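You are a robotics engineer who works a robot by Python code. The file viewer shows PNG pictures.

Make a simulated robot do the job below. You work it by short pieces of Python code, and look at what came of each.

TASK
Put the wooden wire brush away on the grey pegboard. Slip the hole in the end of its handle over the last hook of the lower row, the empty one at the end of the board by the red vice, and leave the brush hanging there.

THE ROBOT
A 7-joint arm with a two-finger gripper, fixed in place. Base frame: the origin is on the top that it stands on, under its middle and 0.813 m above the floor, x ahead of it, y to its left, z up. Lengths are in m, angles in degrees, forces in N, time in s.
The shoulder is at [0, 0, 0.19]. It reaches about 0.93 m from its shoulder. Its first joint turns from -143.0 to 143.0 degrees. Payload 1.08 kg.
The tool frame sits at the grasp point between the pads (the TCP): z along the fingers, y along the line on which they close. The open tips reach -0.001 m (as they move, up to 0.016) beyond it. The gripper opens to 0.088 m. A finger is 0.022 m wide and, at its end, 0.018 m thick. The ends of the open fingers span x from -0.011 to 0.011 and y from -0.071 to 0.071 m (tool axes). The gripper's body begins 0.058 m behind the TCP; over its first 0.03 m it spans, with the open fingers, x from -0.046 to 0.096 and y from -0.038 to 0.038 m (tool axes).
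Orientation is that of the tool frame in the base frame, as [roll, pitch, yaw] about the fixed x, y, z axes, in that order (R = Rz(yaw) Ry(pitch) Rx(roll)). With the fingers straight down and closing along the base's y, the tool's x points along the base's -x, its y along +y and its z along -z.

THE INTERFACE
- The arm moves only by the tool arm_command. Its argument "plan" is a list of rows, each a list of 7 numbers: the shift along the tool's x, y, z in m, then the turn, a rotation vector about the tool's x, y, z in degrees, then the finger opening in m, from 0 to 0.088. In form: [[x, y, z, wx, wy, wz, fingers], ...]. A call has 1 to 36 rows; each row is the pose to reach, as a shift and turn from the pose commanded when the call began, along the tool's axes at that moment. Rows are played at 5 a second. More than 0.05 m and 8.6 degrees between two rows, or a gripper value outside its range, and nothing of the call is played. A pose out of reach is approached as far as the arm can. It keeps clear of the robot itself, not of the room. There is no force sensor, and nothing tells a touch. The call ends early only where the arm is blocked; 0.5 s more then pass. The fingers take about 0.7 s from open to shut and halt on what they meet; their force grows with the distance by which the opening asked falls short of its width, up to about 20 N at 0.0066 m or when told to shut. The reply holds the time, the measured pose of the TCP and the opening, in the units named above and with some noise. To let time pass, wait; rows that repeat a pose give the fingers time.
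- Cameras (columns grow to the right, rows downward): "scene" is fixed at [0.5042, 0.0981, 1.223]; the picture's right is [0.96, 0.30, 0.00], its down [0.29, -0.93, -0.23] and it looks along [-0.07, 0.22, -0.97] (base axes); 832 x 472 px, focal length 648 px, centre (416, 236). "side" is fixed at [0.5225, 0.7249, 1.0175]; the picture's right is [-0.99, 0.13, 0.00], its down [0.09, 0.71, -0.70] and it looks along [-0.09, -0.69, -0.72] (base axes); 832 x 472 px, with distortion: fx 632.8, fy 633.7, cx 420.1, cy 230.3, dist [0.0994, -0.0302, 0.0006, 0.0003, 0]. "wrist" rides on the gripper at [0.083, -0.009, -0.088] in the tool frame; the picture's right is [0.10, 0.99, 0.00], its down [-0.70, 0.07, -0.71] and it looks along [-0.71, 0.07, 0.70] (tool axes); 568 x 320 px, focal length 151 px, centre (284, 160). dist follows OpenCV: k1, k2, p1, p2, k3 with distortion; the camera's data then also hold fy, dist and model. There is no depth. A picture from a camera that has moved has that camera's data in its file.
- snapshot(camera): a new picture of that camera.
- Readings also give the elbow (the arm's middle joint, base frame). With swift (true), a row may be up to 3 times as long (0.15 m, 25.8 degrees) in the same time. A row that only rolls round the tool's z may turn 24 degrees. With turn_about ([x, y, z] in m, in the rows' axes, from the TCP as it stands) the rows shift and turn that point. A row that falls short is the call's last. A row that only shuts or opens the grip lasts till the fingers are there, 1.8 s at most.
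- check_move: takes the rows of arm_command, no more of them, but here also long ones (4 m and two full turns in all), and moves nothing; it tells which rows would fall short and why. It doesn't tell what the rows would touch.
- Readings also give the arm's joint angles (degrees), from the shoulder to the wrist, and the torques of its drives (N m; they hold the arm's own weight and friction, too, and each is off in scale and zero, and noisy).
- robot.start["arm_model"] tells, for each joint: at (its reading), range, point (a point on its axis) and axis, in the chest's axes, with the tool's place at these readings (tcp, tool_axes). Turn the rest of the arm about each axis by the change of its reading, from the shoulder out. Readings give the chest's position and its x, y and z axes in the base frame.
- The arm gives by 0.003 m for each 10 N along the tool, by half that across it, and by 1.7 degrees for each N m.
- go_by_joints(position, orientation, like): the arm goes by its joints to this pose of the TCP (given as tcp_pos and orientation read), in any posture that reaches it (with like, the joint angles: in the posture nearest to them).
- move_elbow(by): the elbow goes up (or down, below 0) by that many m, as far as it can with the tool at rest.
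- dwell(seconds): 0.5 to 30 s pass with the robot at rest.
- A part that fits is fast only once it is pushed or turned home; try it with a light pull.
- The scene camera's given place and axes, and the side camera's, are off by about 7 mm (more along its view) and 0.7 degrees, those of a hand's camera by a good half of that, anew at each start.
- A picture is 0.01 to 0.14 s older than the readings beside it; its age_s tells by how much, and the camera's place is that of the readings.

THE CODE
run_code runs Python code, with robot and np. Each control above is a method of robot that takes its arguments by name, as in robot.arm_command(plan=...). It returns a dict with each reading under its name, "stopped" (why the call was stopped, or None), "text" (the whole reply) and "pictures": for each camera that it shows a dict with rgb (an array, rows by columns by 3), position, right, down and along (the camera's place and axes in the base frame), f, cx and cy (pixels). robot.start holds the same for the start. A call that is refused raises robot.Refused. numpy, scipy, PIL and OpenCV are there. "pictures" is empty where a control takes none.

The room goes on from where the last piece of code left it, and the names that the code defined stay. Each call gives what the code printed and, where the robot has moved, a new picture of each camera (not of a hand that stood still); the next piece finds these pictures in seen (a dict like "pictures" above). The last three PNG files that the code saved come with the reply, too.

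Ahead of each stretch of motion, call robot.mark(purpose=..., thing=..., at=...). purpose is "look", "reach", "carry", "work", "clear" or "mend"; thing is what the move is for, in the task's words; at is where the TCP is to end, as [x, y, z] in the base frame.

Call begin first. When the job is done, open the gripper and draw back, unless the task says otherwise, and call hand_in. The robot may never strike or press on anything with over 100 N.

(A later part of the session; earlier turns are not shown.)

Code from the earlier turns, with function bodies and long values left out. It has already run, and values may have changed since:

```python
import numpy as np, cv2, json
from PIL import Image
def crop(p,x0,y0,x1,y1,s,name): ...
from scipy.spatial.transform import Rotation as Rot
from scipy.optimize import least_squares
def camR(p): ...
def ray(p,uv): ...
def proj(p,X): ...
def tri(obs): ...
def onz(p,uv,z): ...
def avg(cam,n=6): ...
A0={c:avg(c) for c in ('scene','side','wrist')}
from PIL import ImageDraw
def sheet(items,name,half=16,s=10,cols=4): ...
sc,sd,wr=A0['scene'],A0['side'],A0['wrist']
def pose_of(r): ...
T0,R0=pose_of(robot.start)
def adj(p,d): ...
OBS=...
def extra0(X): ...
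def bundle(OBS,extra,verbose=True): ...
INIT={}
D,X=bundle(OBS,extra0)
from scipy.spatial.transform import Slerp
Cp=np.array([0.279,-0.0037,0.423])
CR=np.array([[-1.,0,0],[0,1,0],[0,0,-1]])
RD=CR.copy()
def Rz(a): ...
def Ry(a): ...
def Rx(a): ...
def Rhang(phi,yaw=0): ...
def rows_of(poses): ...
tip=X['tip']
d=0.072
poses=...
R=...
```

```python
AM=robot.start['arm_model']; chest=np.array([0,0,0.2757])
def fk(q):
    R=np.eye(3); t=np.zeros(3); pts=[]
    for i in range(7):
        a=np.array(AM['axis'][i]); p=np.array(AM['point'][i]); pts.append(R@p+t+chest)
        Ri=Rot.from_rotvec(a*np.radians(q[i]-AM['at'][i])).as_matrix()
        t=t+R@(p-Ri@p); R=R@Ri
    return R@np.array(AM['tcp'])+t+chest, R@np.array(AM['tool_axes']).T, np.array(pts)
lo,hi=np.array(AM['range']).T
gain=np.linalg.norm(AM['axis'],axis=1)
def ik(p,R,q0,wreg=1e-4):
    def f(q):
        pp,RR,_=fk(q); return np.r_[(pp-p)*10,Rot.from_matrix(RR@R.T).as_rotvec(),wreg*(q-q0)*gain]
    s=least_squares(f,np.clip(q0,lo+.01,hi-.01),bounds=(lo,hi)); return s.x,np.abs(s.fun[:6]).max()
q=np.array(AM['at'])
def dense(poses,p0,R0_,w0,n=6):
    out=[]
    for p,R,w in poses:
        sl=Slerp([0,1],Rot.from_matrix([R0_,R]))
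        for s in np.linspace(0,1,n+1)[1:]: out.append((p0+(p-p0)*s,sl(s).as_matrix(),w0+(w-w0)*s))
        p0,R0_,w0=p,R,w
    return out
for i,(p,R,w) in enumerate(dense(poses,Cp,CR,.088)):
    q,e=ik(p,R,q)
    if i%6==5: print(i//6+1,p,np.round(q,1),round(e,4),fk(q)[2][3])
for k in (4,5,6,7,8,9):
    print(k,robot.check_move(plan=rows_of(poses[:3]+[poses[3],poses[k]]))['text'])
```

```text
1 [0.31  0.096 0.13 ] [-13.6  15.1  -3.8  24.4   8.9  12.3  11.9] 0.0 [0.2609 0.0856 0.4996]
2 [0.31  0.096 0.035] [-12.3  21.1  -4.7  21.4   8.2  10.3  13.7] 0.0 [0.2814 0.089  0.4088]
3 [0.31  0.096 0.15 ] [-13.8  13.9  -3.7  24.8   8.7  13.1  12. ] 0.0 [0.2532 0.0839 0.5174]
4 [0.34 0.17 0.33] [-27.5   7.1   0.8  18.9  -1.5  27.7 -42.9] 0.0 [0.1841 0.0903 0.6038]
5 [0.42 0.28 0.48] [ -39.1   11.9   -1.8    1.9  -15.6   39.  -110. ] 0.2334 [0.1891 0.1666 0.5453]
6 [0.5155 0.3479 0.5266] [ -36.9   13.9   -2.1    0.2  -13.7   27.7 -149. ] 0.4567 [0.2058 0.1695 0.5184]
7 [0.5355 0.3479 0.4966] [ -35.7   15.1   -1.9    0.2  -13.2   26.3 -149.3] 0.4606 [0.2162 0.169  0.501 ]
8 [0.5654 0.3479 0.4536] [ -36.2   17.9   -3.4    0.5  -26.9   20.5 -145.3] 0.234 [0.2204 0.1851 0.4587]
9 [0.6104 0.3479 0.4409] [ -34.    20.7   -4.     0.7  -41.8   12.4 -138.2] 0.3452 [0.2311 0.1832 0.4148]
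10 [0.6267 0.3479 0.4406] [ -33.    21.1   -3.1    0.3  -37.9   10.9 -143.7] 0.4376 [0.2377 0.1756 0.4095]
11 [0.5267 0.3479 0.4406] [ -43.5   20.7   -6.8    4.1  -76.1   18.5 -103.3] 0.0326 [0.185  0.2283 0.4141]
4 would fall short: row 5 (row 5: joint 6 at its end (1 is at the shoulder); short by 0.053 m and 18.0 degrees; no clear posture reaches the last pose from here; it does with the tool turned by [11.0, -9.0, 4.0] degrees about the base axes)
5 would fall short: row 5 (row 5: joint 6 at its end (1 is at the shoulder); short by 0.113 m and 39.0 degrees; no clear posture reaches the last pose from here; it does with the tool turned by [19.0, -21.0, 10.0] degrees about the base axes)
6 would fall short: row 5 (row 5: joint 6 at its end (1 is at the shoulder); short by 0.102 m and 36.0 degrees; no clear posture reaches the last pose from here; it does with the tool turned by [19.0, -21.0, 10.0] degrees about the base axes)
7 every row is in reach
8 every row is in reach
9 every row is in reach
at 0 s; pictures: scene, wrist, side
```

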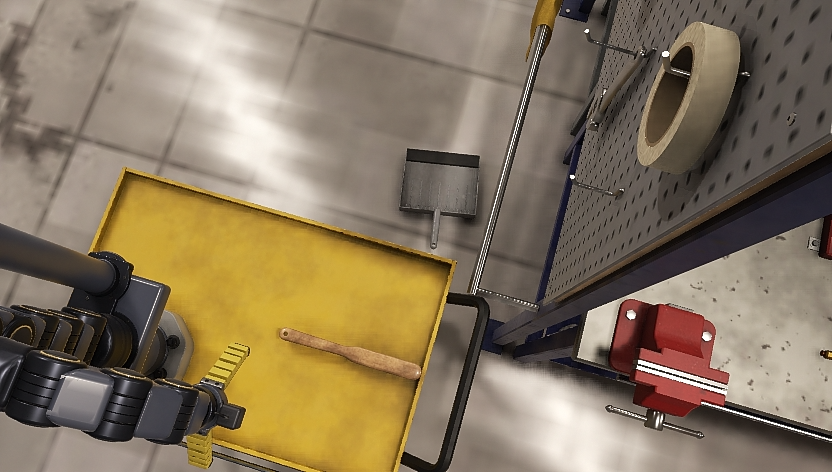

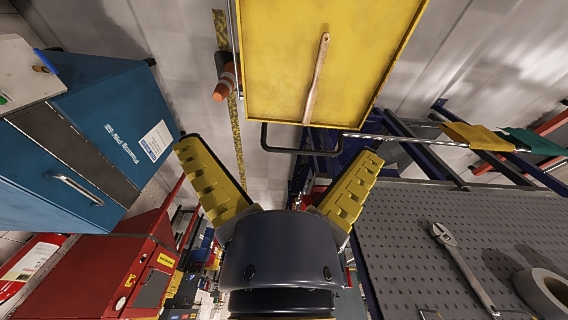

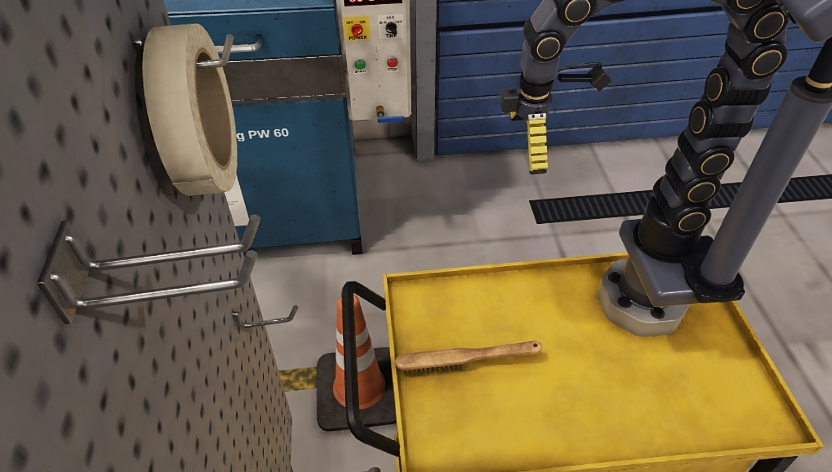

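```python
def ok(poses):
    t=robot.check_move(plan=rows_of(poses))['text']; return t
def bpose(h,phi,alpha,d,beta=0):
    B=Rhang(phi)@Rz(-beta)      # brush frame: x to the hole, z through it towards the bristles
    return h-B[:,0]*d, B@Ry(alpha)
print(bpose(tip,30,30,.08,20))
via=(np.array([.36,.2,.36]),Rhang(30,-80),.02)
import time
t0=time.time()
for d in (.08,.11):
  for beta in (0,25):
    line=[]
    for alpha in (10,15,20,25,30,35,40):
        h=tip+np.array([-.42,0,.9])*.02
        p,R=bpose(h,30,alpha,d,beta)
        t=ok([via,(p,R,.02)])
        line.append((alpha,'ok' if t.startswith('every') else t.split('short by ')[-1][:24]))
    print(d,beta,line)
print(time.time()-t0)
```

```text
(array([0.5339, 0.3205, 0.4928]), array([[ 0.4548,  0.2962,  0.8399],
       [ 0.2962, -0.9397,  0.171 ],
       [ 0.8399,  0.171 , -0.5151]]))
0.08 0 [(10, '0.048 m and 14.0 degrees'), (15, '0.023 m and 6.0 degrees;'), (20, 'ok'), (25, 'ok'), (30, 'ok'), (35, 'ok'), (40, 'ok')]
0.08 25 [(10, '0.234 m and 236.0 degree'), (15, '0.234 m and 236.0 degree'), (20, '0.234 m and 236.0 degree'), (25, '0.235 m and 236.0 degree'), (30, '0.236 m and 235.0 degree'), (35, '0.236 m and 234.0 degree'), (40, '0.236 m and 234.0 degree')]
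0.11 0 [(10, '0.007 m and 2.0 degrees;'), (15, 'ok'), (20, 'ok'), (25, 'ok'), (30, 'ok'), (35, 'ok'), (40, 'ok')]
0.11 25 [(10, '0.206 m and 235.0 degree'), (15, '0.205 m and 235.0 degree'), (20, '0.206 m and 235.0 degree'), (25, '0.206 m and 234.0 degree'), (30, '0.207 m and 234.0 degree'), (35, '0.207 m and 233.0 degree'), (40, '0.208 m and 233.0 degree')]
8.373043060302734
at 0 s; pictures: scene, wrist, side
```

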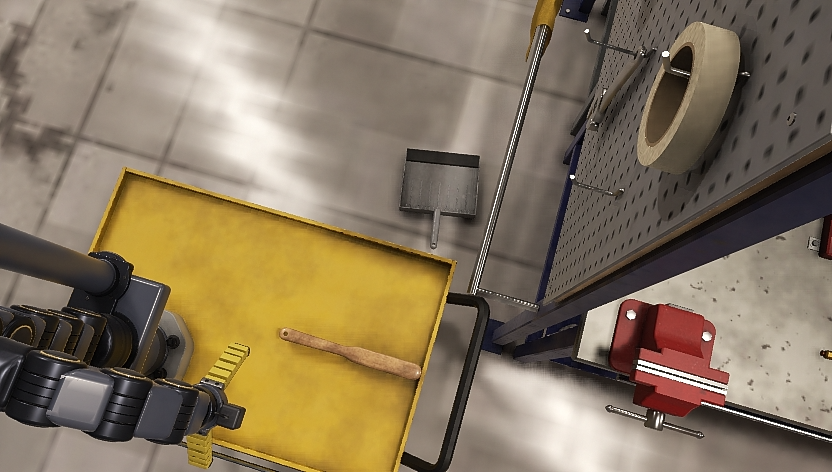

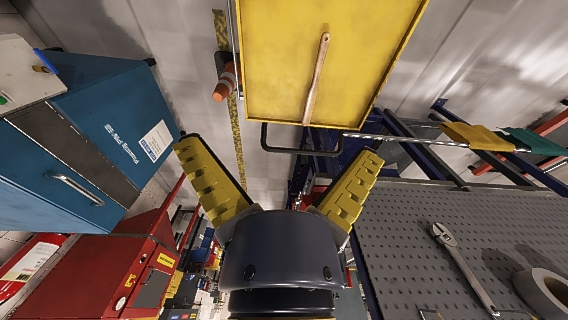

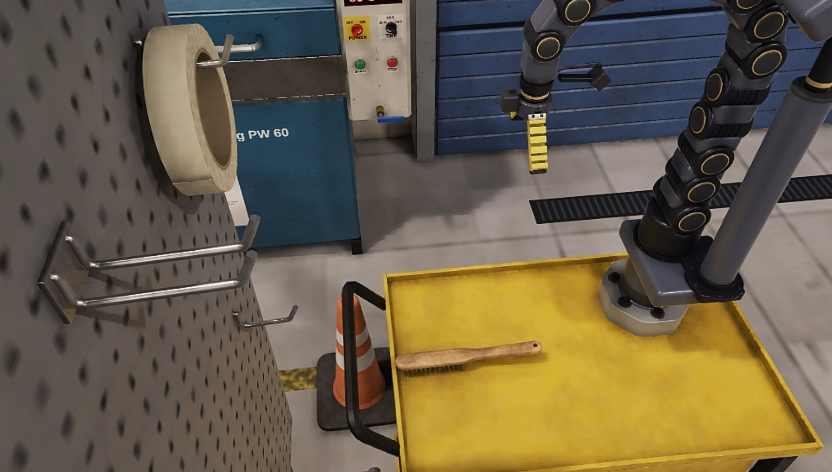

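```python
def rows_of(poses):
    out=[];prev=np.zeros(3)
    for p,R,w in poses:
        v=Rot.from_matrix(CR.T@R).as_rotvec(degrees=True); n=np.linalg.norm(v)
        if n>1e-6:
            v2=v*(1-360/n)
            if np.linalg.norm(v2-prev)<np.linalg.norm(v-prev): v=v2
        prev=v
        out.append(list(map(float,np.r_[CR.T@(p-Cp),v,w])))
    return out
for alpha,d in ((30,.085),(25,.085),(35,.09)):
    RG=RD@Ry(alpha); g=np.array([.2386+d,.096,.035])
    P=[(g+[.03,0,.09],RG,.06),(g,RG,.06),(g+[0,0,.1],RG,.02),(np.array([.36,.17,.30]),Rz(60)@RG,.02),(np.array([.42,.26,.44]),Rhang(15,-60)@Ry(alpha),.02)]
    for phi,h in ((25,tip+[-.03,0,.035]),(25,tip+[-.01,0,.02]),(25,tip),(40,X['bend']+[-.002,0,.004]),(55,X['bend']),(70,X['bend']+[.004,0,0]),(85,X['bend']+[.01,0,0]),(90,X['bend']+[.02,0,0])):
        p,R=bpose(h,phi,alpha,d); P.append((p,R,.02))
    P.append((p-R[:,2]*.1,R,.06))
    print(alpha,d,RG[:,2],ok(P))
```

```text
30 0.085 [-0.5    0.    -0.866] would fall short: row 5, 6 (row 5: joint 6 at its end (1 is at the shoulder); short by 0.131 m and 46.0 degrees; another posture of the arm reaches the last pose)
25 0.085 [-0.4226  0.     -0.9063] would fall short: row 5, 6 (row 5: joint 6 at its end (1 is at the shoulder); short by 0.097 m and 33.0 degrees; another posture of the arm reaches the last pose)
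35 0.09 [-0.5736  0.     -0.8192] would fall short: row 5, 6, 7 (row 5: joint 6 at its end (1 is at the shoulder); short by 0.168 m and 59.0 degrees; another posture of the arm reaches the last pose)
at 0 s; pictures: scene, wrist, side
```

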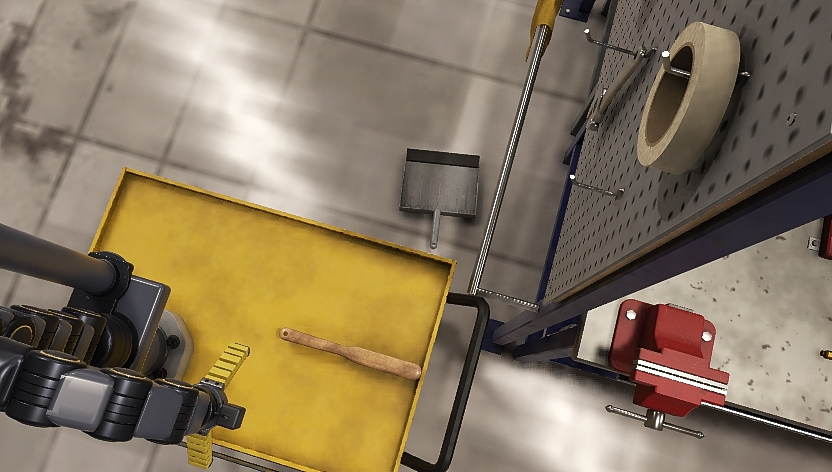

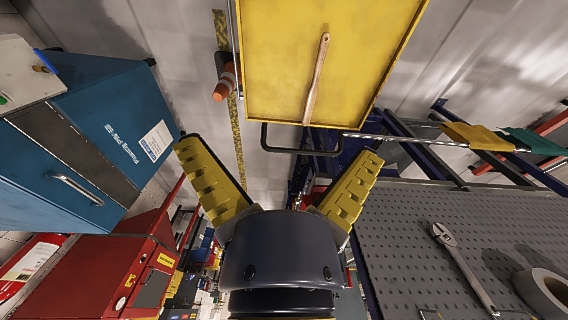

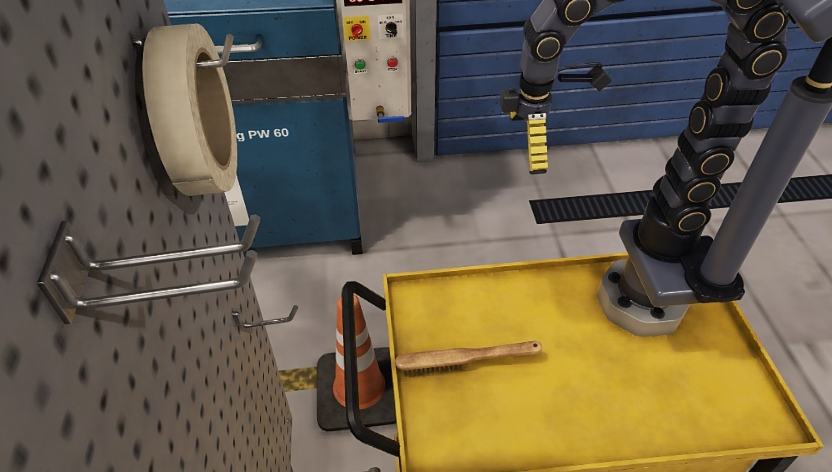

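```python
def carry(p0,p1,alpha,phi,n):
    out=[]
    for s in np.linspace(0,1,n+1)[1:]:
        R=Ry(-(-alpha+(phi+2*alpha)*s))@Rz(180*s)@RD
        c=np.array([.36,.2,.34]); p=(1-s)**2*p0+2*s*(1-s)*c+s*s*p1
        out.append((p,R,.02))
    return out
for alpha,d in ((30,.085),(25,.085),(35,.09)):
    RG=RD@Ry(alpha); g=np.array([.2386+d,.096,.035])
    P=[(g+[.03,0,.09],RG,.06),(g,RG,.06),(g+[0,0,.1],RG,.02)]
    P+=carry(g+[0,0,.1],bpose(tip+[-.06,0,.02],25,alpha,d)[0],alpha,25,10)
    for phi,h in ((25,tip+[-.03,0,.035]),(25,tip+[-.01,0,.02]),(25,tip),(40,X['bend']+[-.002,0,.004]),(55,X['bend']),(70,X['bend']+[.004,0,0]),(85,X['bend']+[.01,0,0]),(90,X['bend']+[.02,0,0])):
        p,R=bpose(h,phi,alpha,d); P.append((p,R,.02))
    P.append((p-R[:,2]*.1,R,.06))
    print(alpha,d,len(P),ok(P))
```

```text
30 0.085 22 every row is in reach
25 0.085 22 every row is in reach
35 0.09 22 every row is in reach
at 0 s; pictures: scene, wrist, side
```

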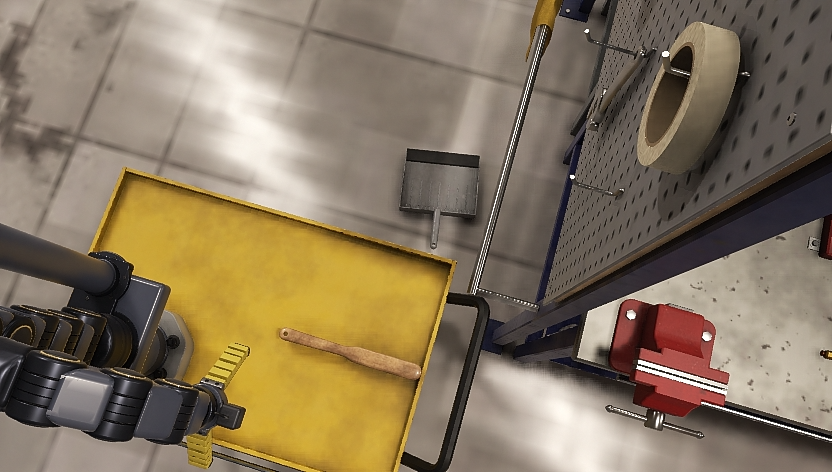

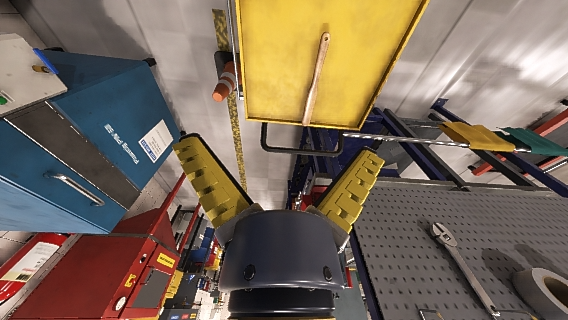

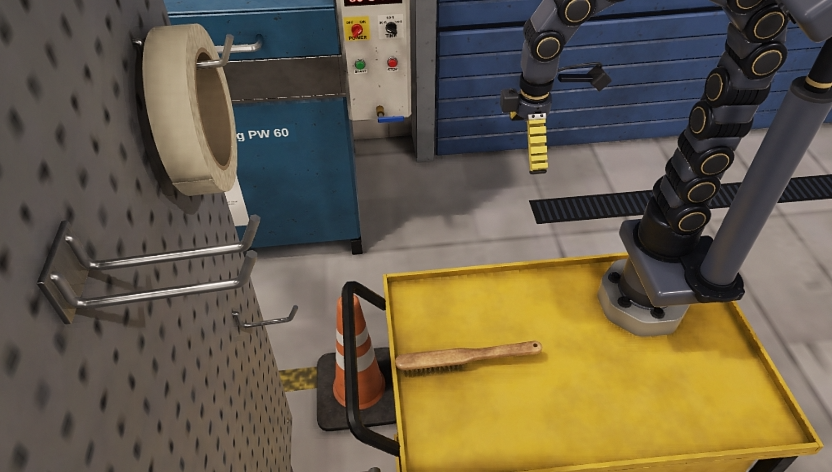

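```python
Cw=.088
def ease(n): 
    s=np.linspace(0,1,n+1)[1:]; return 0.5-0.5*np.cos(np.pi*s)
def line(p1,R1,w1,n):
    sl=Slerp([0,1],Rot.from_matrix([CR,R1]))
    return [(Cp+(p1-Cp)*s,sl(min(s,1)).as_matrix(),Cw+(w1-Cw)*s) for s in ease(n)]
LOG=[]
def play(poses):
    global Cp,CR,Cw
    r=robot.arm_command(plan=rows_of(poses))
    Cp,CR,Cw=np.array(poses[-1][0]),np.array(poses[-1][1]),poses[-1][2]
    T,R=pose_of(r)
    print(r['text']); print('stopped',r['stopped'],'err',T-Cp,Rot.from_matrix(R@CR.T).as_rotvec(degrees=True))
    LOG.append((Cp.copy(),CR.copy(),r)); return r
alpha=30; RG=RD@Ry(alpha); g=np.array([.2386+.083,.096,.037])
pre=g-RG[:,2]*.085
robot.mark(purpose='reach',thing='wooden wire brush',at=g.tolist())
r=play(line(pre,RG,.06,13))
```

```text
time_s: 3.1
tcp_pos: [0.3642, 0.0963, 0.1077]
orientation: [-179.8, -30.1, -180.0]
width: 0.0622
joint angles: [-9.0, 19.9, -2.1, 18.0, 8.1, 26.1, 8.3]
joint torques: [-0.43, -7.59, -0.02, -1.65, 0.19, 0.25, 0.07]
elbow: [0.3549, 0.072, 0.4404]
joints allow a turn about the tool's z of: [160.0, -180.0]
chest position: [-0.0001, 0.0, 0.2757]
chest axes: [[1.0, 0.0, 0.0], [0.0, 1.0, 0.0], [0.0, 0.0, 1.0]]
stopped None err [ 0.0001  0.0003 -0.0029] [-0.1731  0.1     0.1002]
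at 3 s; pictures: scene, wrist, side
```

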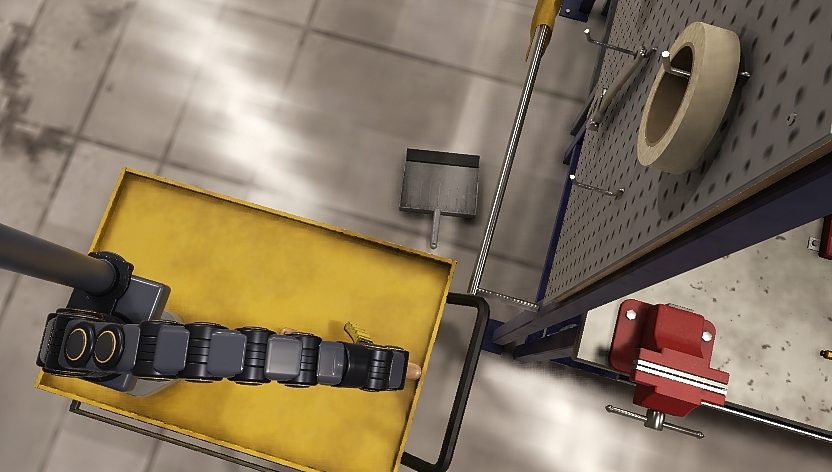

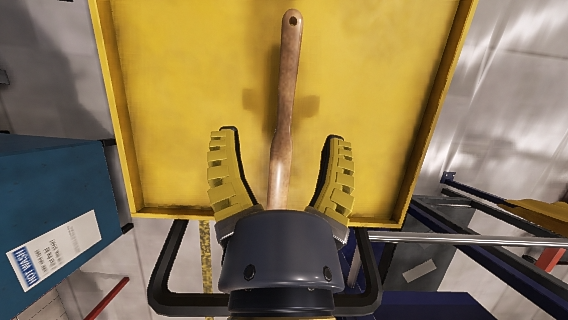

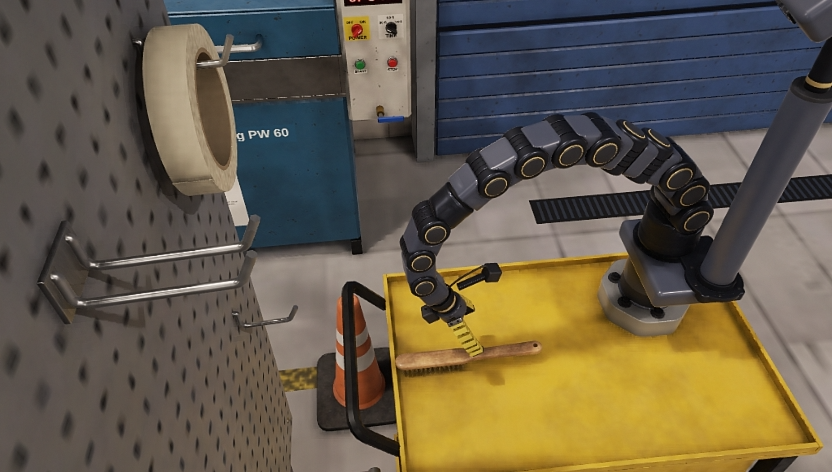

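```python
A1={c:avg(c,3) for c in ('scene','side','wrist')}
w1=A1['wrist']; T1,R1=pose_of(r)
print({k:v for k,v in w1.items() if k!='rgb'}); print(R1.T@(w1['position']-T1), R1.T@camR(w1))
print(np.abs(seen['wrist']['rgb'].astype(int)-w1['rgb']).mean())
crop(w1,200,0,370,220,6,'a.png')
wa=adj(w1,D['wrist'])
sheet([('hole',w1,proj(wa,X['hole'])[0]),('FL',w1,proj(wa,X['FL'])[0]),('FR',w1,proj(wa,X['FR'])[0]),('BR',A1['scene'],(35,387))],'b.png')
crop(A1['side'],400,250,560,390,7,'c.png')
```

```text
{'position': array([0.3368, 0.089 , 0.226 ]), 'right': array([-0.0908,  0.9947,  0.0477]), 'down': array([0.9616, 0.0751, 0.2639]), 'along': array([ 0.2591,  0.0697, -0.9633]), 'f': 151.4, 'cx': 284.0, 'cy': 160.0, 'age_s': 0.047}
[ 0.083  -0.0076 -0.0886] [[ 0.1024 -0.6995 -0.7072]
 [ 0.9947  0.0726  0.0722]
 [ 0.0008 -0.7109  0.7033]]
4.467543280516432
at 3 s; pictures: a.png, b.png, c.png
```

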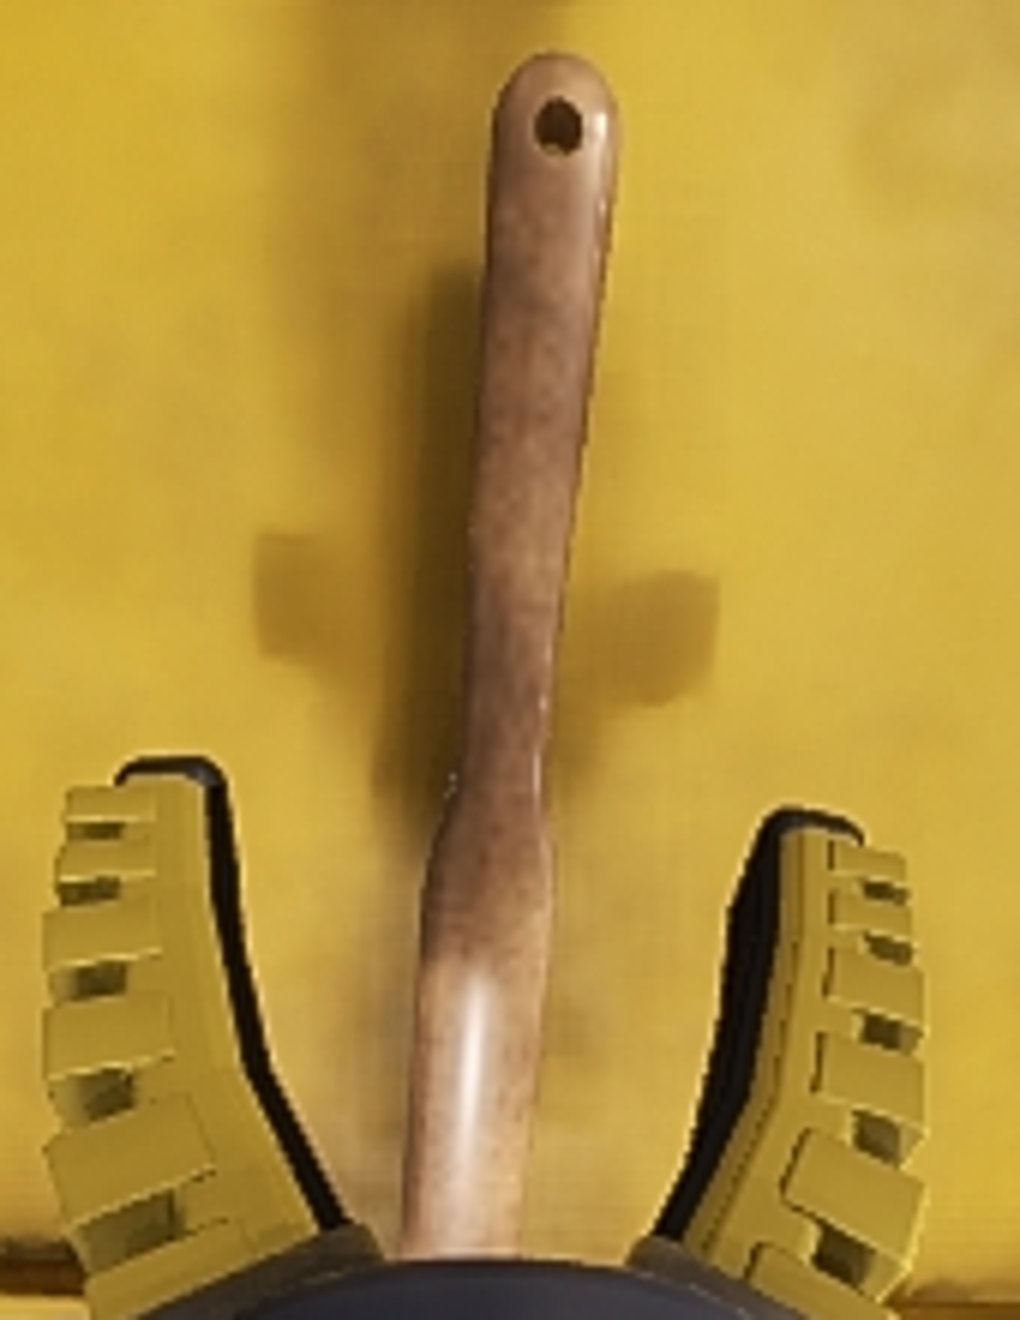

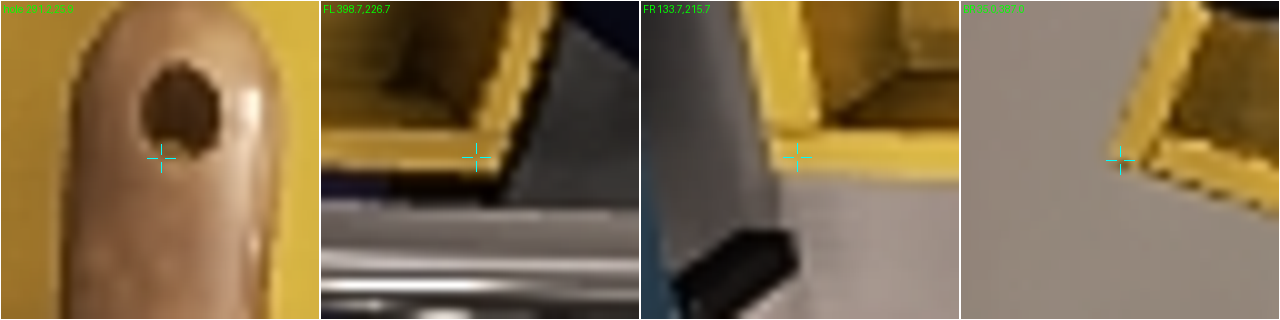

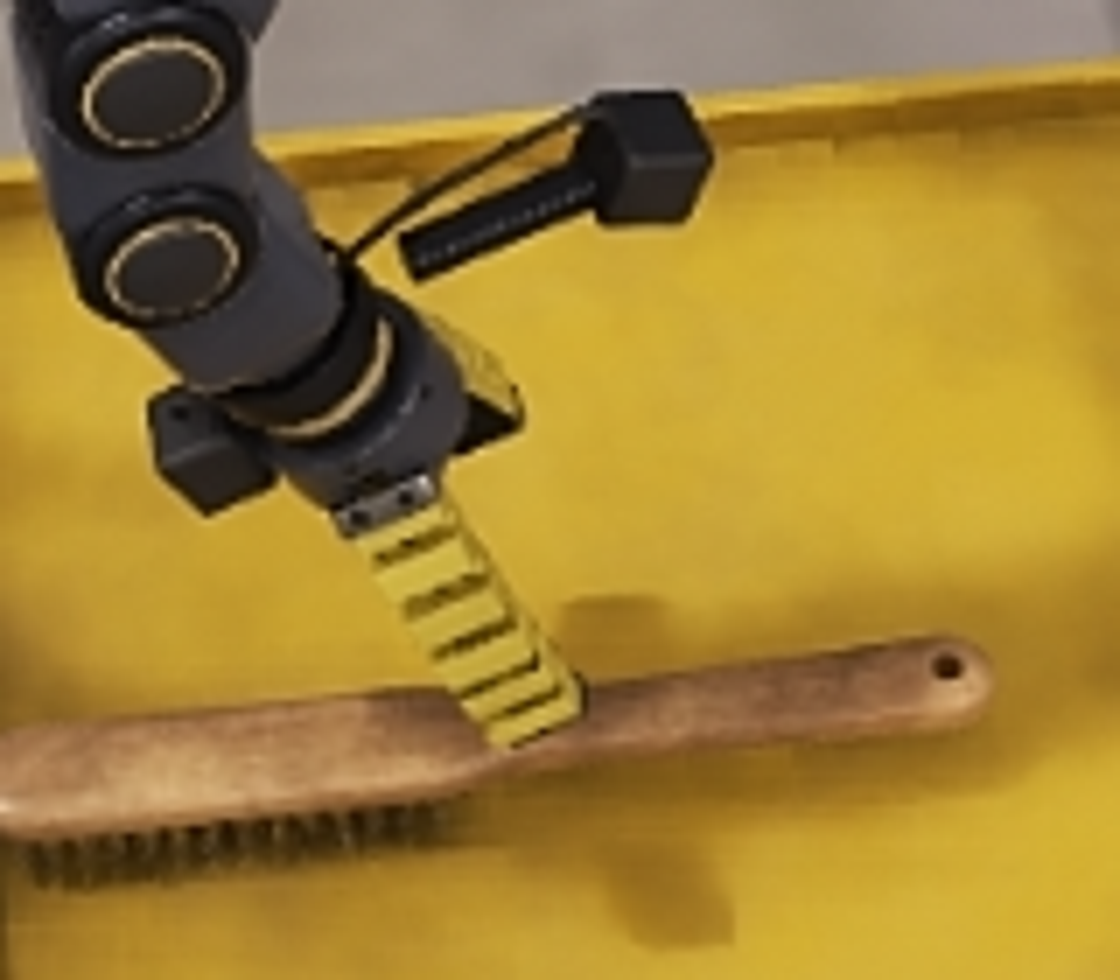

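```python
OBS+=[('FL','wrist',w1,(400.7,228.6),.6),('FR','wrist',w1,(131.1,216.8),.6),('hole','wrist',w1,(293.0,21.1),.5),('BR','scene',A1['scene'],(33.7,386.8),.5),
('FLi','wrist',w1,(391.5,219.8),.8),('FRi','wrist',w1,(142.8,207.4),.8)]
INIT.update(BR=np.array([-.18,-.12,.02]),FLi=np.array([.49,.31,0]),FRi=np.array([.49,-.12,0]))
def extra1(X):
    r=extra0(X)+list((X['BR']-X['BL']-X['FR']+X['FL'])/.0005)
    r+=list((X['FLi']-np.r_[X['FL'][:2]+[-.006,-.006],0])/[.001,.001,.0003])+list((X['FRi']-np.r_[X['FR'][:2]+[-.006,.006],0])/[.001,.001,.0003])
    return r
D,X=bundle(OBS,extra1)
wa=adj(w1,D['wrist'])
zm=X['hole'][2]-.006
for (l,rr,v) in ((493,619,140),(485,604,270),(477,588,420),(470,571,560),(466,555,660),(463,546,740),(456,544,790),(425,553,880),(415,545,1030),(402,522,1240)):
    a=onz(wa,(200+l/6,v/6),zm);b=onz(wa,(200+rr/6,v/6),zm); print(v,(a+b)/2,abs(a[1]-b[1]).round(4))
print([onz(wa,(200+u/6,v/6),X['hole'][2]) for u,v in ((534,126),(582,126),(558,96),(558,157),(553,52))])
```

```text
cost 13.94457629519853
scene [-0.0066  0.0077 -0.0004] [-0.5698 -0.3638  0.9262] +- [0.0029 0.0031 0.0051]
side [-0.0012  0.0025  0.001 ] [-0.0311 -0.3724 -0.4808] +- [0.0029 0.0031 0.0051]
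wrist [-0.0015  0.0009 -0.0007] [0.1076 0.2034 0.027 ] +- [0.0024 0.0018 0.0011]
BL [-0.177   0.3147  0.0152] +- [0.0029 0.0032 0.0013]
BR [-0.1759 -0.1235  0.0152] +- [0.0028 0.0034 0.0014]
FL [0.5004 0.3169 0.0152] +- [0.0022 0.0027 0.0012]
FLi [ 0.4946  0.3107 -0.    ] +- [0.0023 0.0028 0.0003]
FR [ 0.5016 -0.1212  0.0152] +- [0.0022 0.0029 0.0012]
FRi [ 0.4953 -0.1153 -0.    ] +- [0.0024 0.003  0.0003]
bend [0.6057 0.3469 0.514 ] +- [0.0021 0.0027 0.0024]
end [0.4933 0.0989 0.0303] +- [0.0023 0.0029 0.0037]
fing [0.2783 0.0656 0.4262] +- [0.0009 0.0025 0.0016]
hole [0.2393 0.0971 0.0394] +- [0.0017 0.0025 0.0015]
root [0.6516 0.3479 0.5116] +- [0.0023 0.0028 0.0022]
tip [0.5981 0.3469 0.5317] +- [0.002  0.0026 0.0023]
ttip [0.5995 0.3468 0.8105] +- [0.0022 0.0029 0.0029]
[]
140 [0.238  0.0977 0.0334] 0.0223
270 [0.258  0.0977 0.0334] 0.0218
420 [0.2826 0.0979 0.0334] 0.0211
560 [0.3074 0.098  0.0334] 0.0199
660 [0.3263 0.0978 0.0334] 0.018
740 [0.3421 0.098  0.0334] 0.0172
790 [0.3524 0.098  0.0334] 0.0184
880 [0.3716 0.0974 0.0334] 0.0275
1030 [0.4059 0.0984 0.0334] 0.0292
1240 [0.4595 0.0986 0.0334] 0.0288
[array([0.2395, 0.0933, 0.0394]), array([0.2386, 0.1016, 0.0394]), array([0.2348, 0.097 , 0.0394]), array([0.2435, 0.0979, 0.0394]), array([0.2289, 0.0955, 0.0394])]
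at 3 s; pictures: none, as the robot has not moved
```

```python
g=np.array([.3233,.0976,.035])
robot.mark(purpose='reach',thing='wooden wire brush',at=g.tolist())
P=line(g,RG,.045,7); P+=[(g,RG,0.0)]
r=play(P)
A2={c:avg(c,3) for c in ('scene','side','wrist')}
crop(A2['wrist'],200,0,370,220,6,'a.png'); crop(A2['side'],400,270,560,390,7,'b.png')
```

```text
time_s: 5.5
tcp_pos: [0.3237, 0.0972, 0.0363]
orientation: [-179.8, -30.1, -180.0]
width: 0.0072
joint angles: [-10.6, 21.6, -1.9, 21.1, 9.3, 20.2, 6.8]
joint torques: [-0.23, -4.6, -0.27, 1.28, 0.01, -0.05, 0.06]
elbow: [0.3573, 0.0779, 0.3913]
joints allow a turn about the tool's z of: [160.0, -180.0]
chest position: [-0.0001, 0.0, 0.2757]
chest axes: [[1.0, 0.0, 0.0], [0.0, 1.0, 0.0], [0.0, 0.0, 1.0]]
stopped None err [ 0.0004 -0.0004  0.0013] [-0.1731  0.1     0.1002]
at 6 s; pictures: scene, wrist, side, a.png, b.png
```

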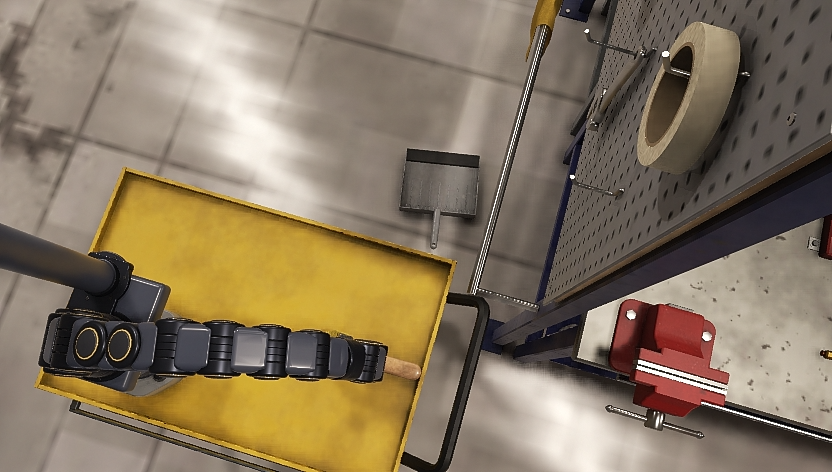

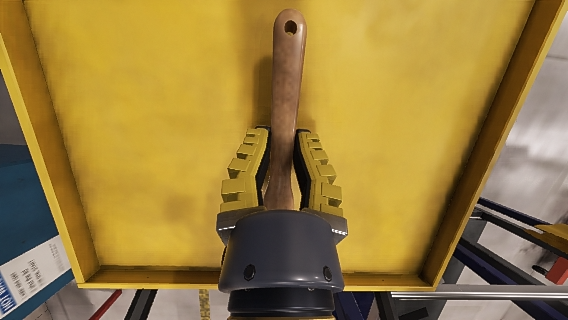

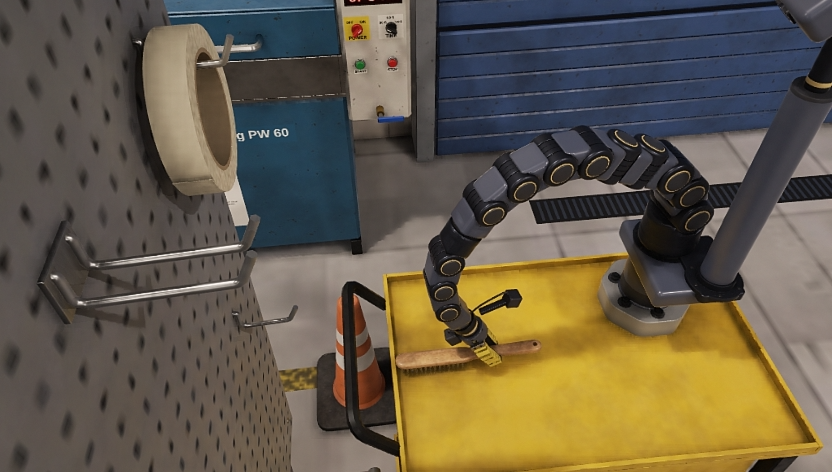

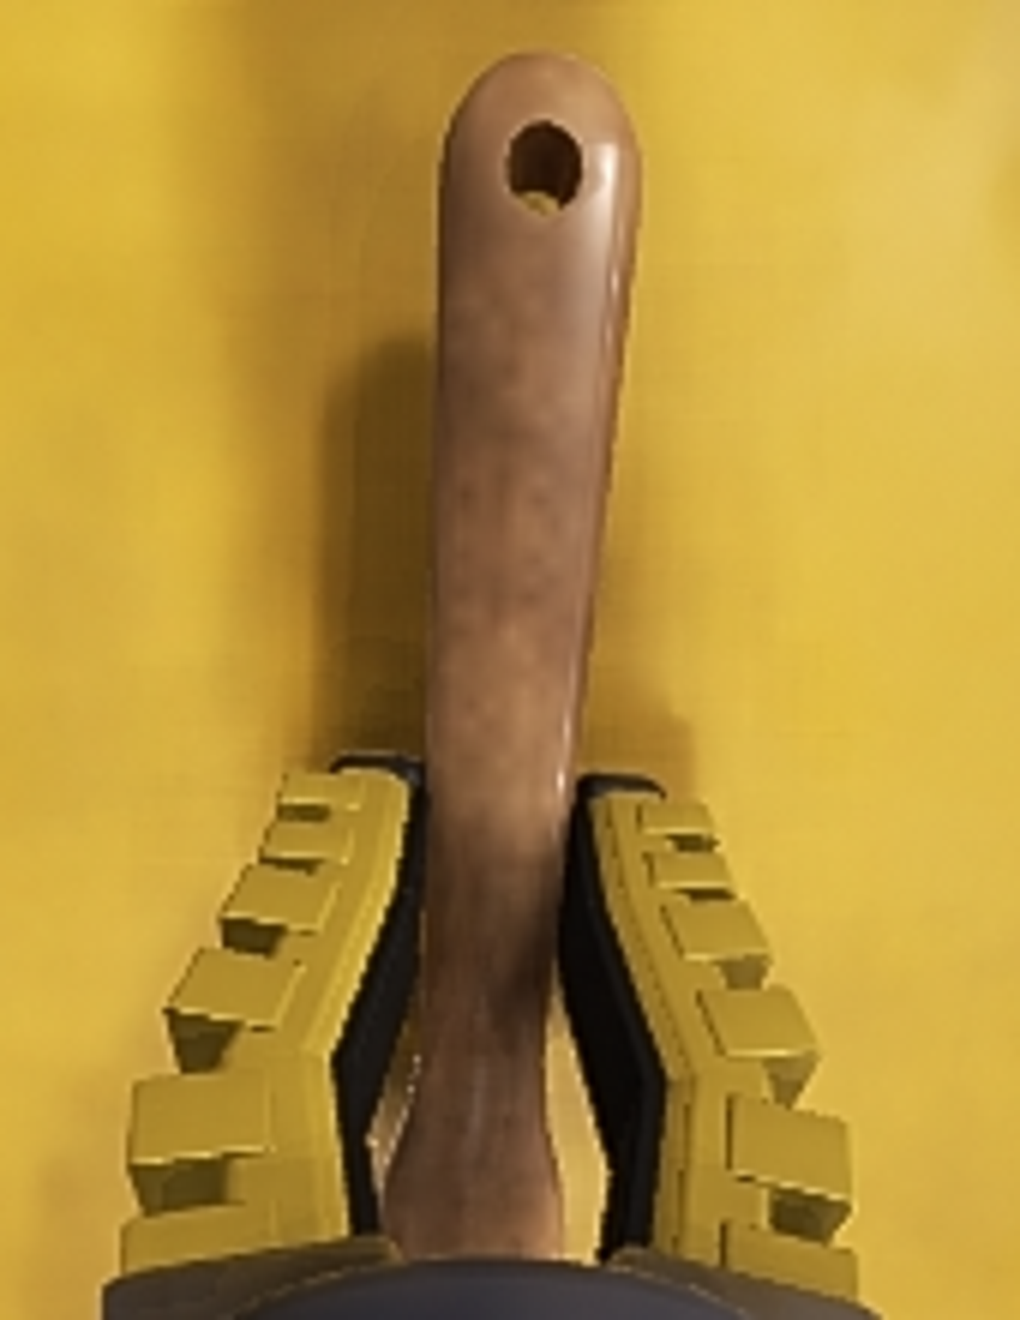

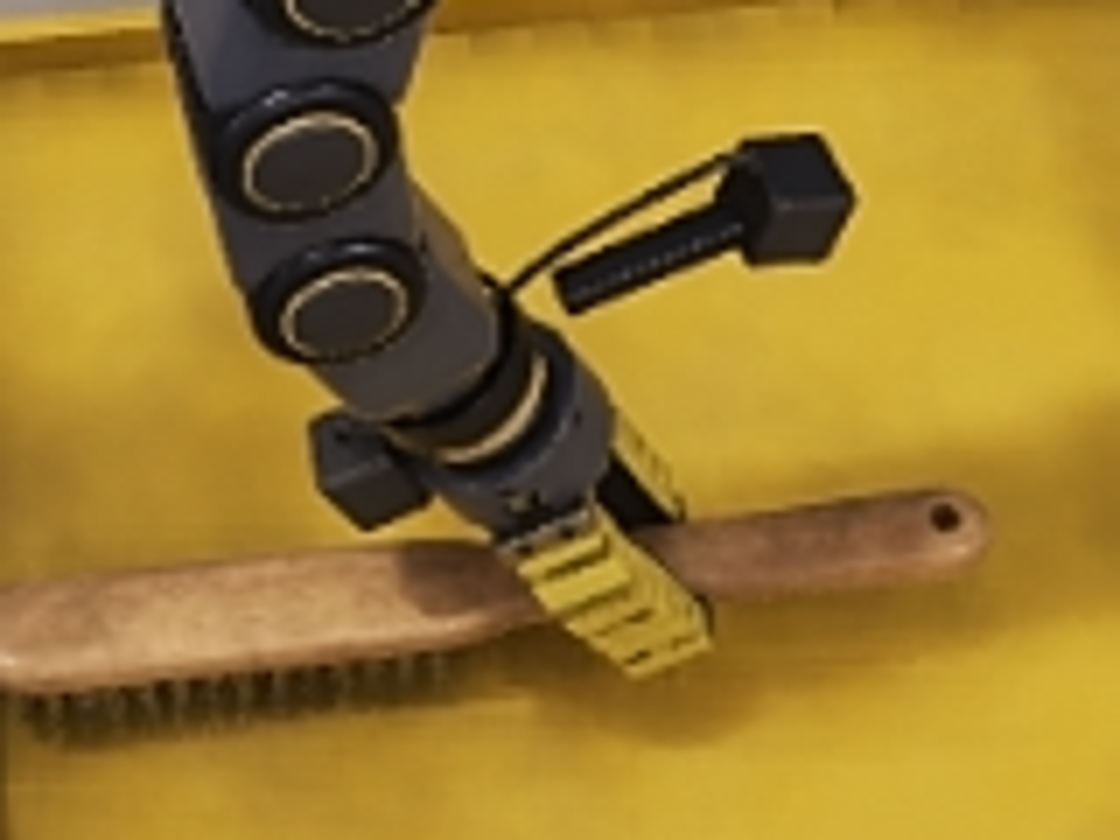

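```python
p1=np.array([.315,.10,.13])
robot.mark(purpose='carry',thing='wooden wire brush',at=p1.tolist())
r=play(line(p1,RG,0.0,6))
A3={c:avg(c,3) for c in ('scene','side','wrist')}
crop(A3['wrist'],200,0,370,220,6,'a.png'); crop(A3['side'],380,220,580,370,6,'b.png')
```

```text
time_s: 7.2
tcp_pos: [0.316, 0.0995, 0.13]
orientation: [-179.7, -30.3, 179.9]
width: 0.0058
joint angles: [-11.2, 16.5, -2.1, 22.4, 9.8, 23.6, 7.9]
joint torques: [-0.26, -7.6, 0.09, -2.13, 0.15, 0.39, 0.06]
elbow: [0.3212, 0.0787, 0.4716]
joints allow a turn about the tool's z of: [170.0, -190.0]
chest position: [-0.0001, 0.0, 0.2757]
chest axes: [[1.0, 0.0, 0.0], [0.0, 1.0, 0.0], [0.0, 0.0, 1.0]]
stopped None err [ 0.001  -0.0005  0.    ] [-0.2592  0.3002  0.0507]
at 7 s; pictures: scene, wrist, side, a.png, b.png
```

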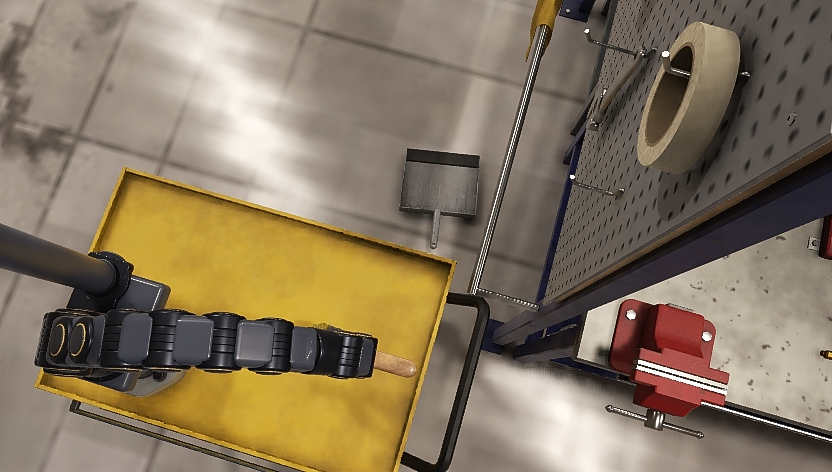

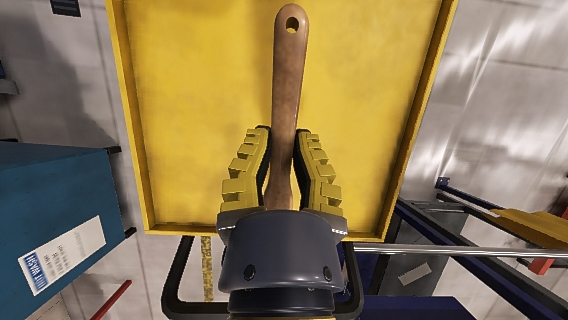

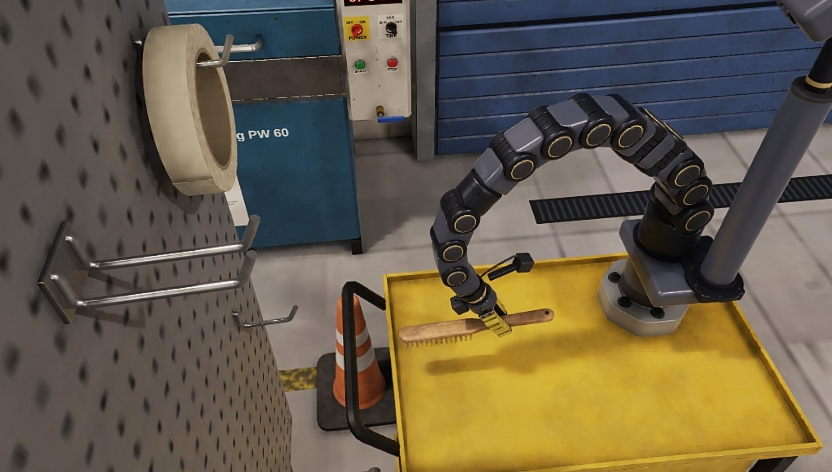

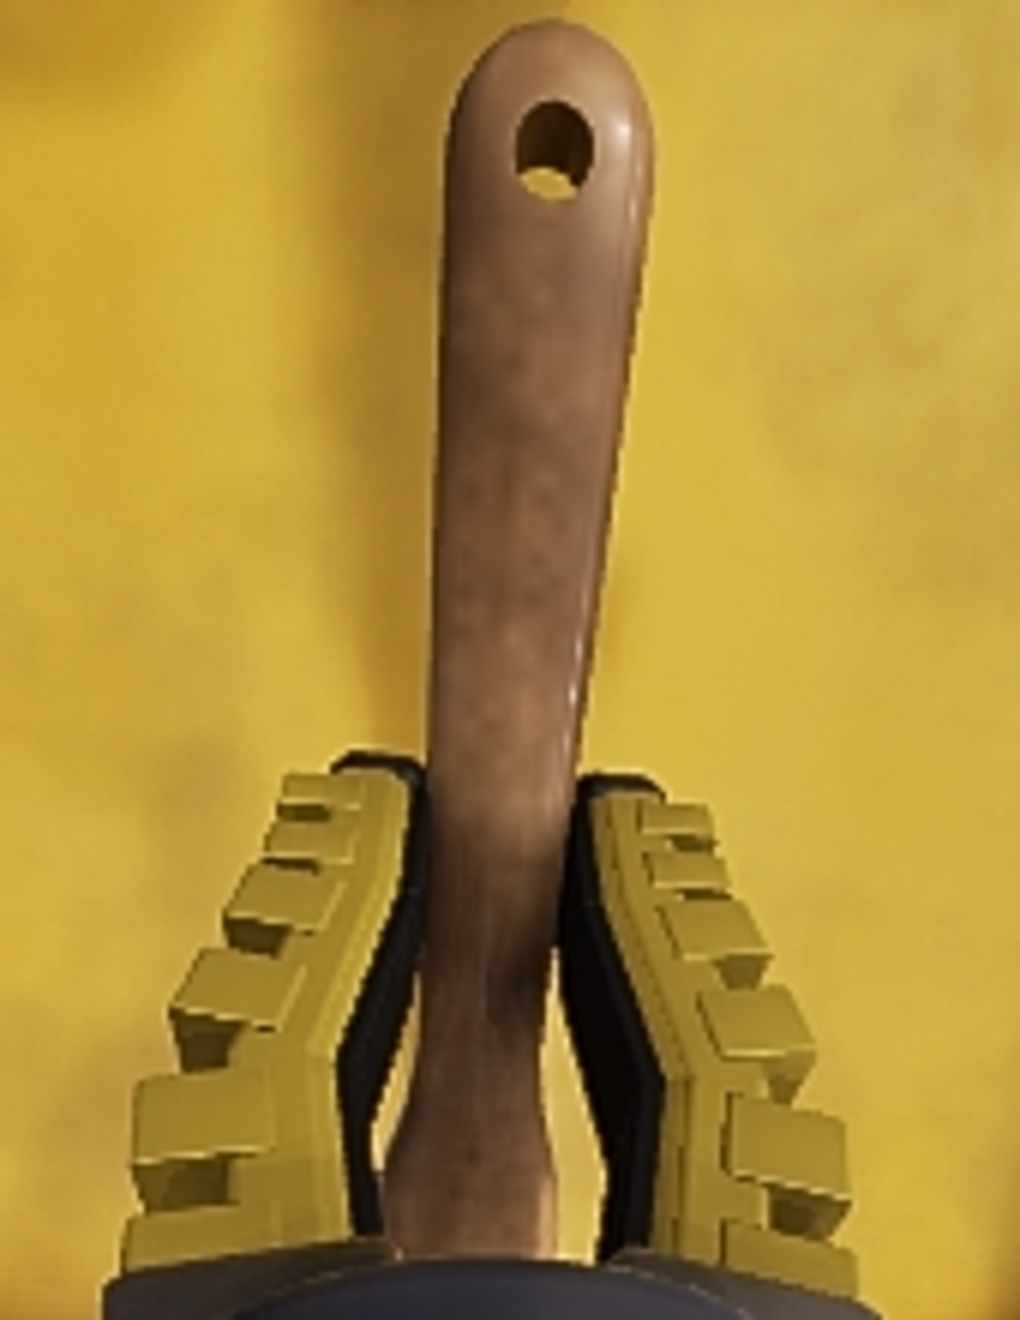

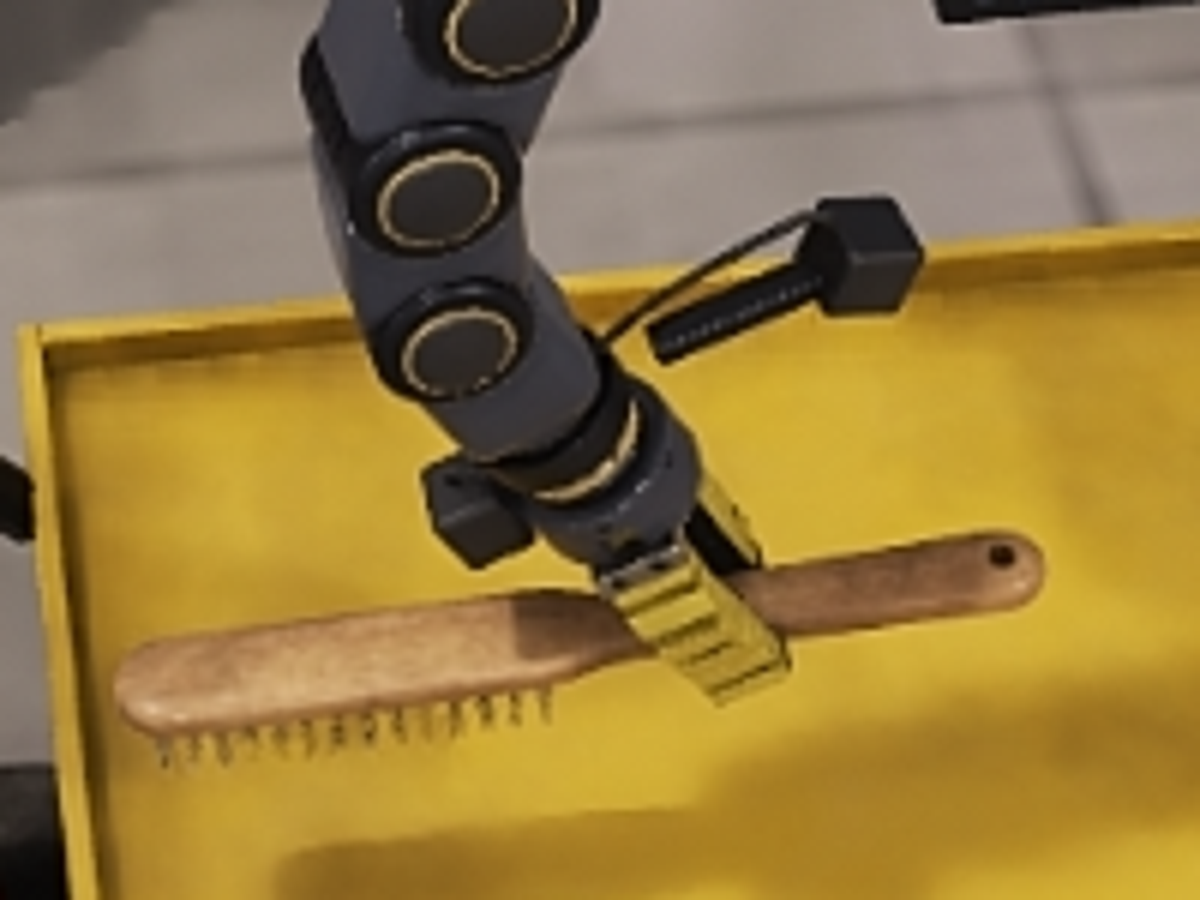

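```python
def AD(A): return {c:adj(A[c],D[c]) for c in A}
WC=np.array([0.083,-0.0085,-0.088]); WR=np.mean([pose_of(l[2])[1].T@camR(l[2]['pictures']['wrist']) for l in LOG],0)
print([ (pose_of(l[2])[1].T@(l[2]['pictures']['wrist']['position']-pose_of(l[2])[0])) for l in LOG])
U,_,Vt=np.linalg.svd(WR); WR=U@Vt
def toolpose(w):   # from the wrist camera's stated pose
    R=camR(w)@WR.T; return np.array(w['position'])-R@WC,R
a2=AD(A2);a3=AD(A3)
h2,e=tri([(a2['wrist'],(290.8,27.7)),(a2['side'],(534.9,343.9))]);T,R=toolpose(A2['wrist']);print(h2,e,R.T@(h2-T))
h3,e=tri([(a3['wrist'],(200+555/6,149/6)),(a3['side'],(380+1001/6,220+556/6))]);T,R=toolpose(A3['wrist']);print(h3,e,R.T@(h3-T),T)
sheet([('end',A3['scene'],(416,370)),('end',A3['side'],(400,335)),('end0',A0['scene'],(420.5,373)),('end0',A0['side'],(396.3,362)),
('h first',LOG[-1][2]['pictures']['wrist'],(292,22)),('h now',A3['wrist'],(292,22)),('h new',avg('wrist',1),(292,22)),('h A2',A2['wrist'],(292,22))],'a.png',half=20,s=8)
```

```text
Traceback (most recent call last):
  File "code17", line 3, in <module>
    WC=np.array([0.083,-0.0085,-0.088]); WR=np.mean([pose_of(l[2])[1].T@camR(l[2]['pictures']['wrist']) for l in LOG],0)
                                                                             ~~~~~~~~~~~~~~~~^^^^^^^^^
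KeyError: 'wrist'
at 7 s; pictures: none, as the robot has not moved
```

```python
WS=[(robot.start,A0),(LOG[0][2],A1),(LOG[1][2],A2),(LOG[2][2],A3)]
print([ (pose_of(r_)[1].T@(A['wrist']['position']-pose_of(r_)[0])) for r_,A in WS])
WC=np.array([0.083,-0.0085,-0.088]); WR=np.mean([pose_of(r_)[1].T@camR(A['wrist']) for r_,A in WS],0)
U,_,Vt=np.linalg.svd(WR); WR=U@Vt
def toolpose(w):   # from the wrist camera's stated pose
    R=camR(w)@WR.T; return np.array(w['position'])-R@WC,R
a2=AD(A2);a3=AD(A3)
h2,e=tri([(a2['wrist'],(290.8,27.7)),(a2['side'],(534.9,343.9))]);T,R=toolpose(A2['wrist']);print(h2,e,R.T@(h2-T),T)
h3,e=tri([(a3['wrist'],(200+555/6,149/6)),(a3['side'],(380+1001/6,220+556/6))]);T,R=toolpose(A3['wrist']);print(h3,e,R.T@(h3-T),T)
sheet([('end',A3['scene'],(416,370)),('end',A3['side'],(400,335)),('end0',A0['scene'],(420.5,373)),('end0',A0['side'],(396.3,362)),
('h seen',seen['wrist'],(292,22)),('h now',A3['wrist'],(292,22)),('h new',avg('wrist',1),(292,22)),('h A2',A2['wrist'],(292,22))],'a.png',half=20,s=8)
```

```text
[array([ 0.0812, -0.0072, -0.0878]), array([ 0.083 , -0.0076, -0.0886]), array([ 0.0823, -0.0081, -0.0871]), array([ 0.0829, -0.0078, -0.088 ])]
[0.2385 0.0929 0.0361] [0.0003, 0.0003] [ 0.0743 -0.0044  0.042 ] [0.3239 0.0976 0.0352]
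[0.2311 0.0967 0.1345] [0.0002, 0.0002] [ 0.0756 -0.0036  0.0389] [0.316  0.1004 0.1299]
at 7 s; pictures: a.png
```

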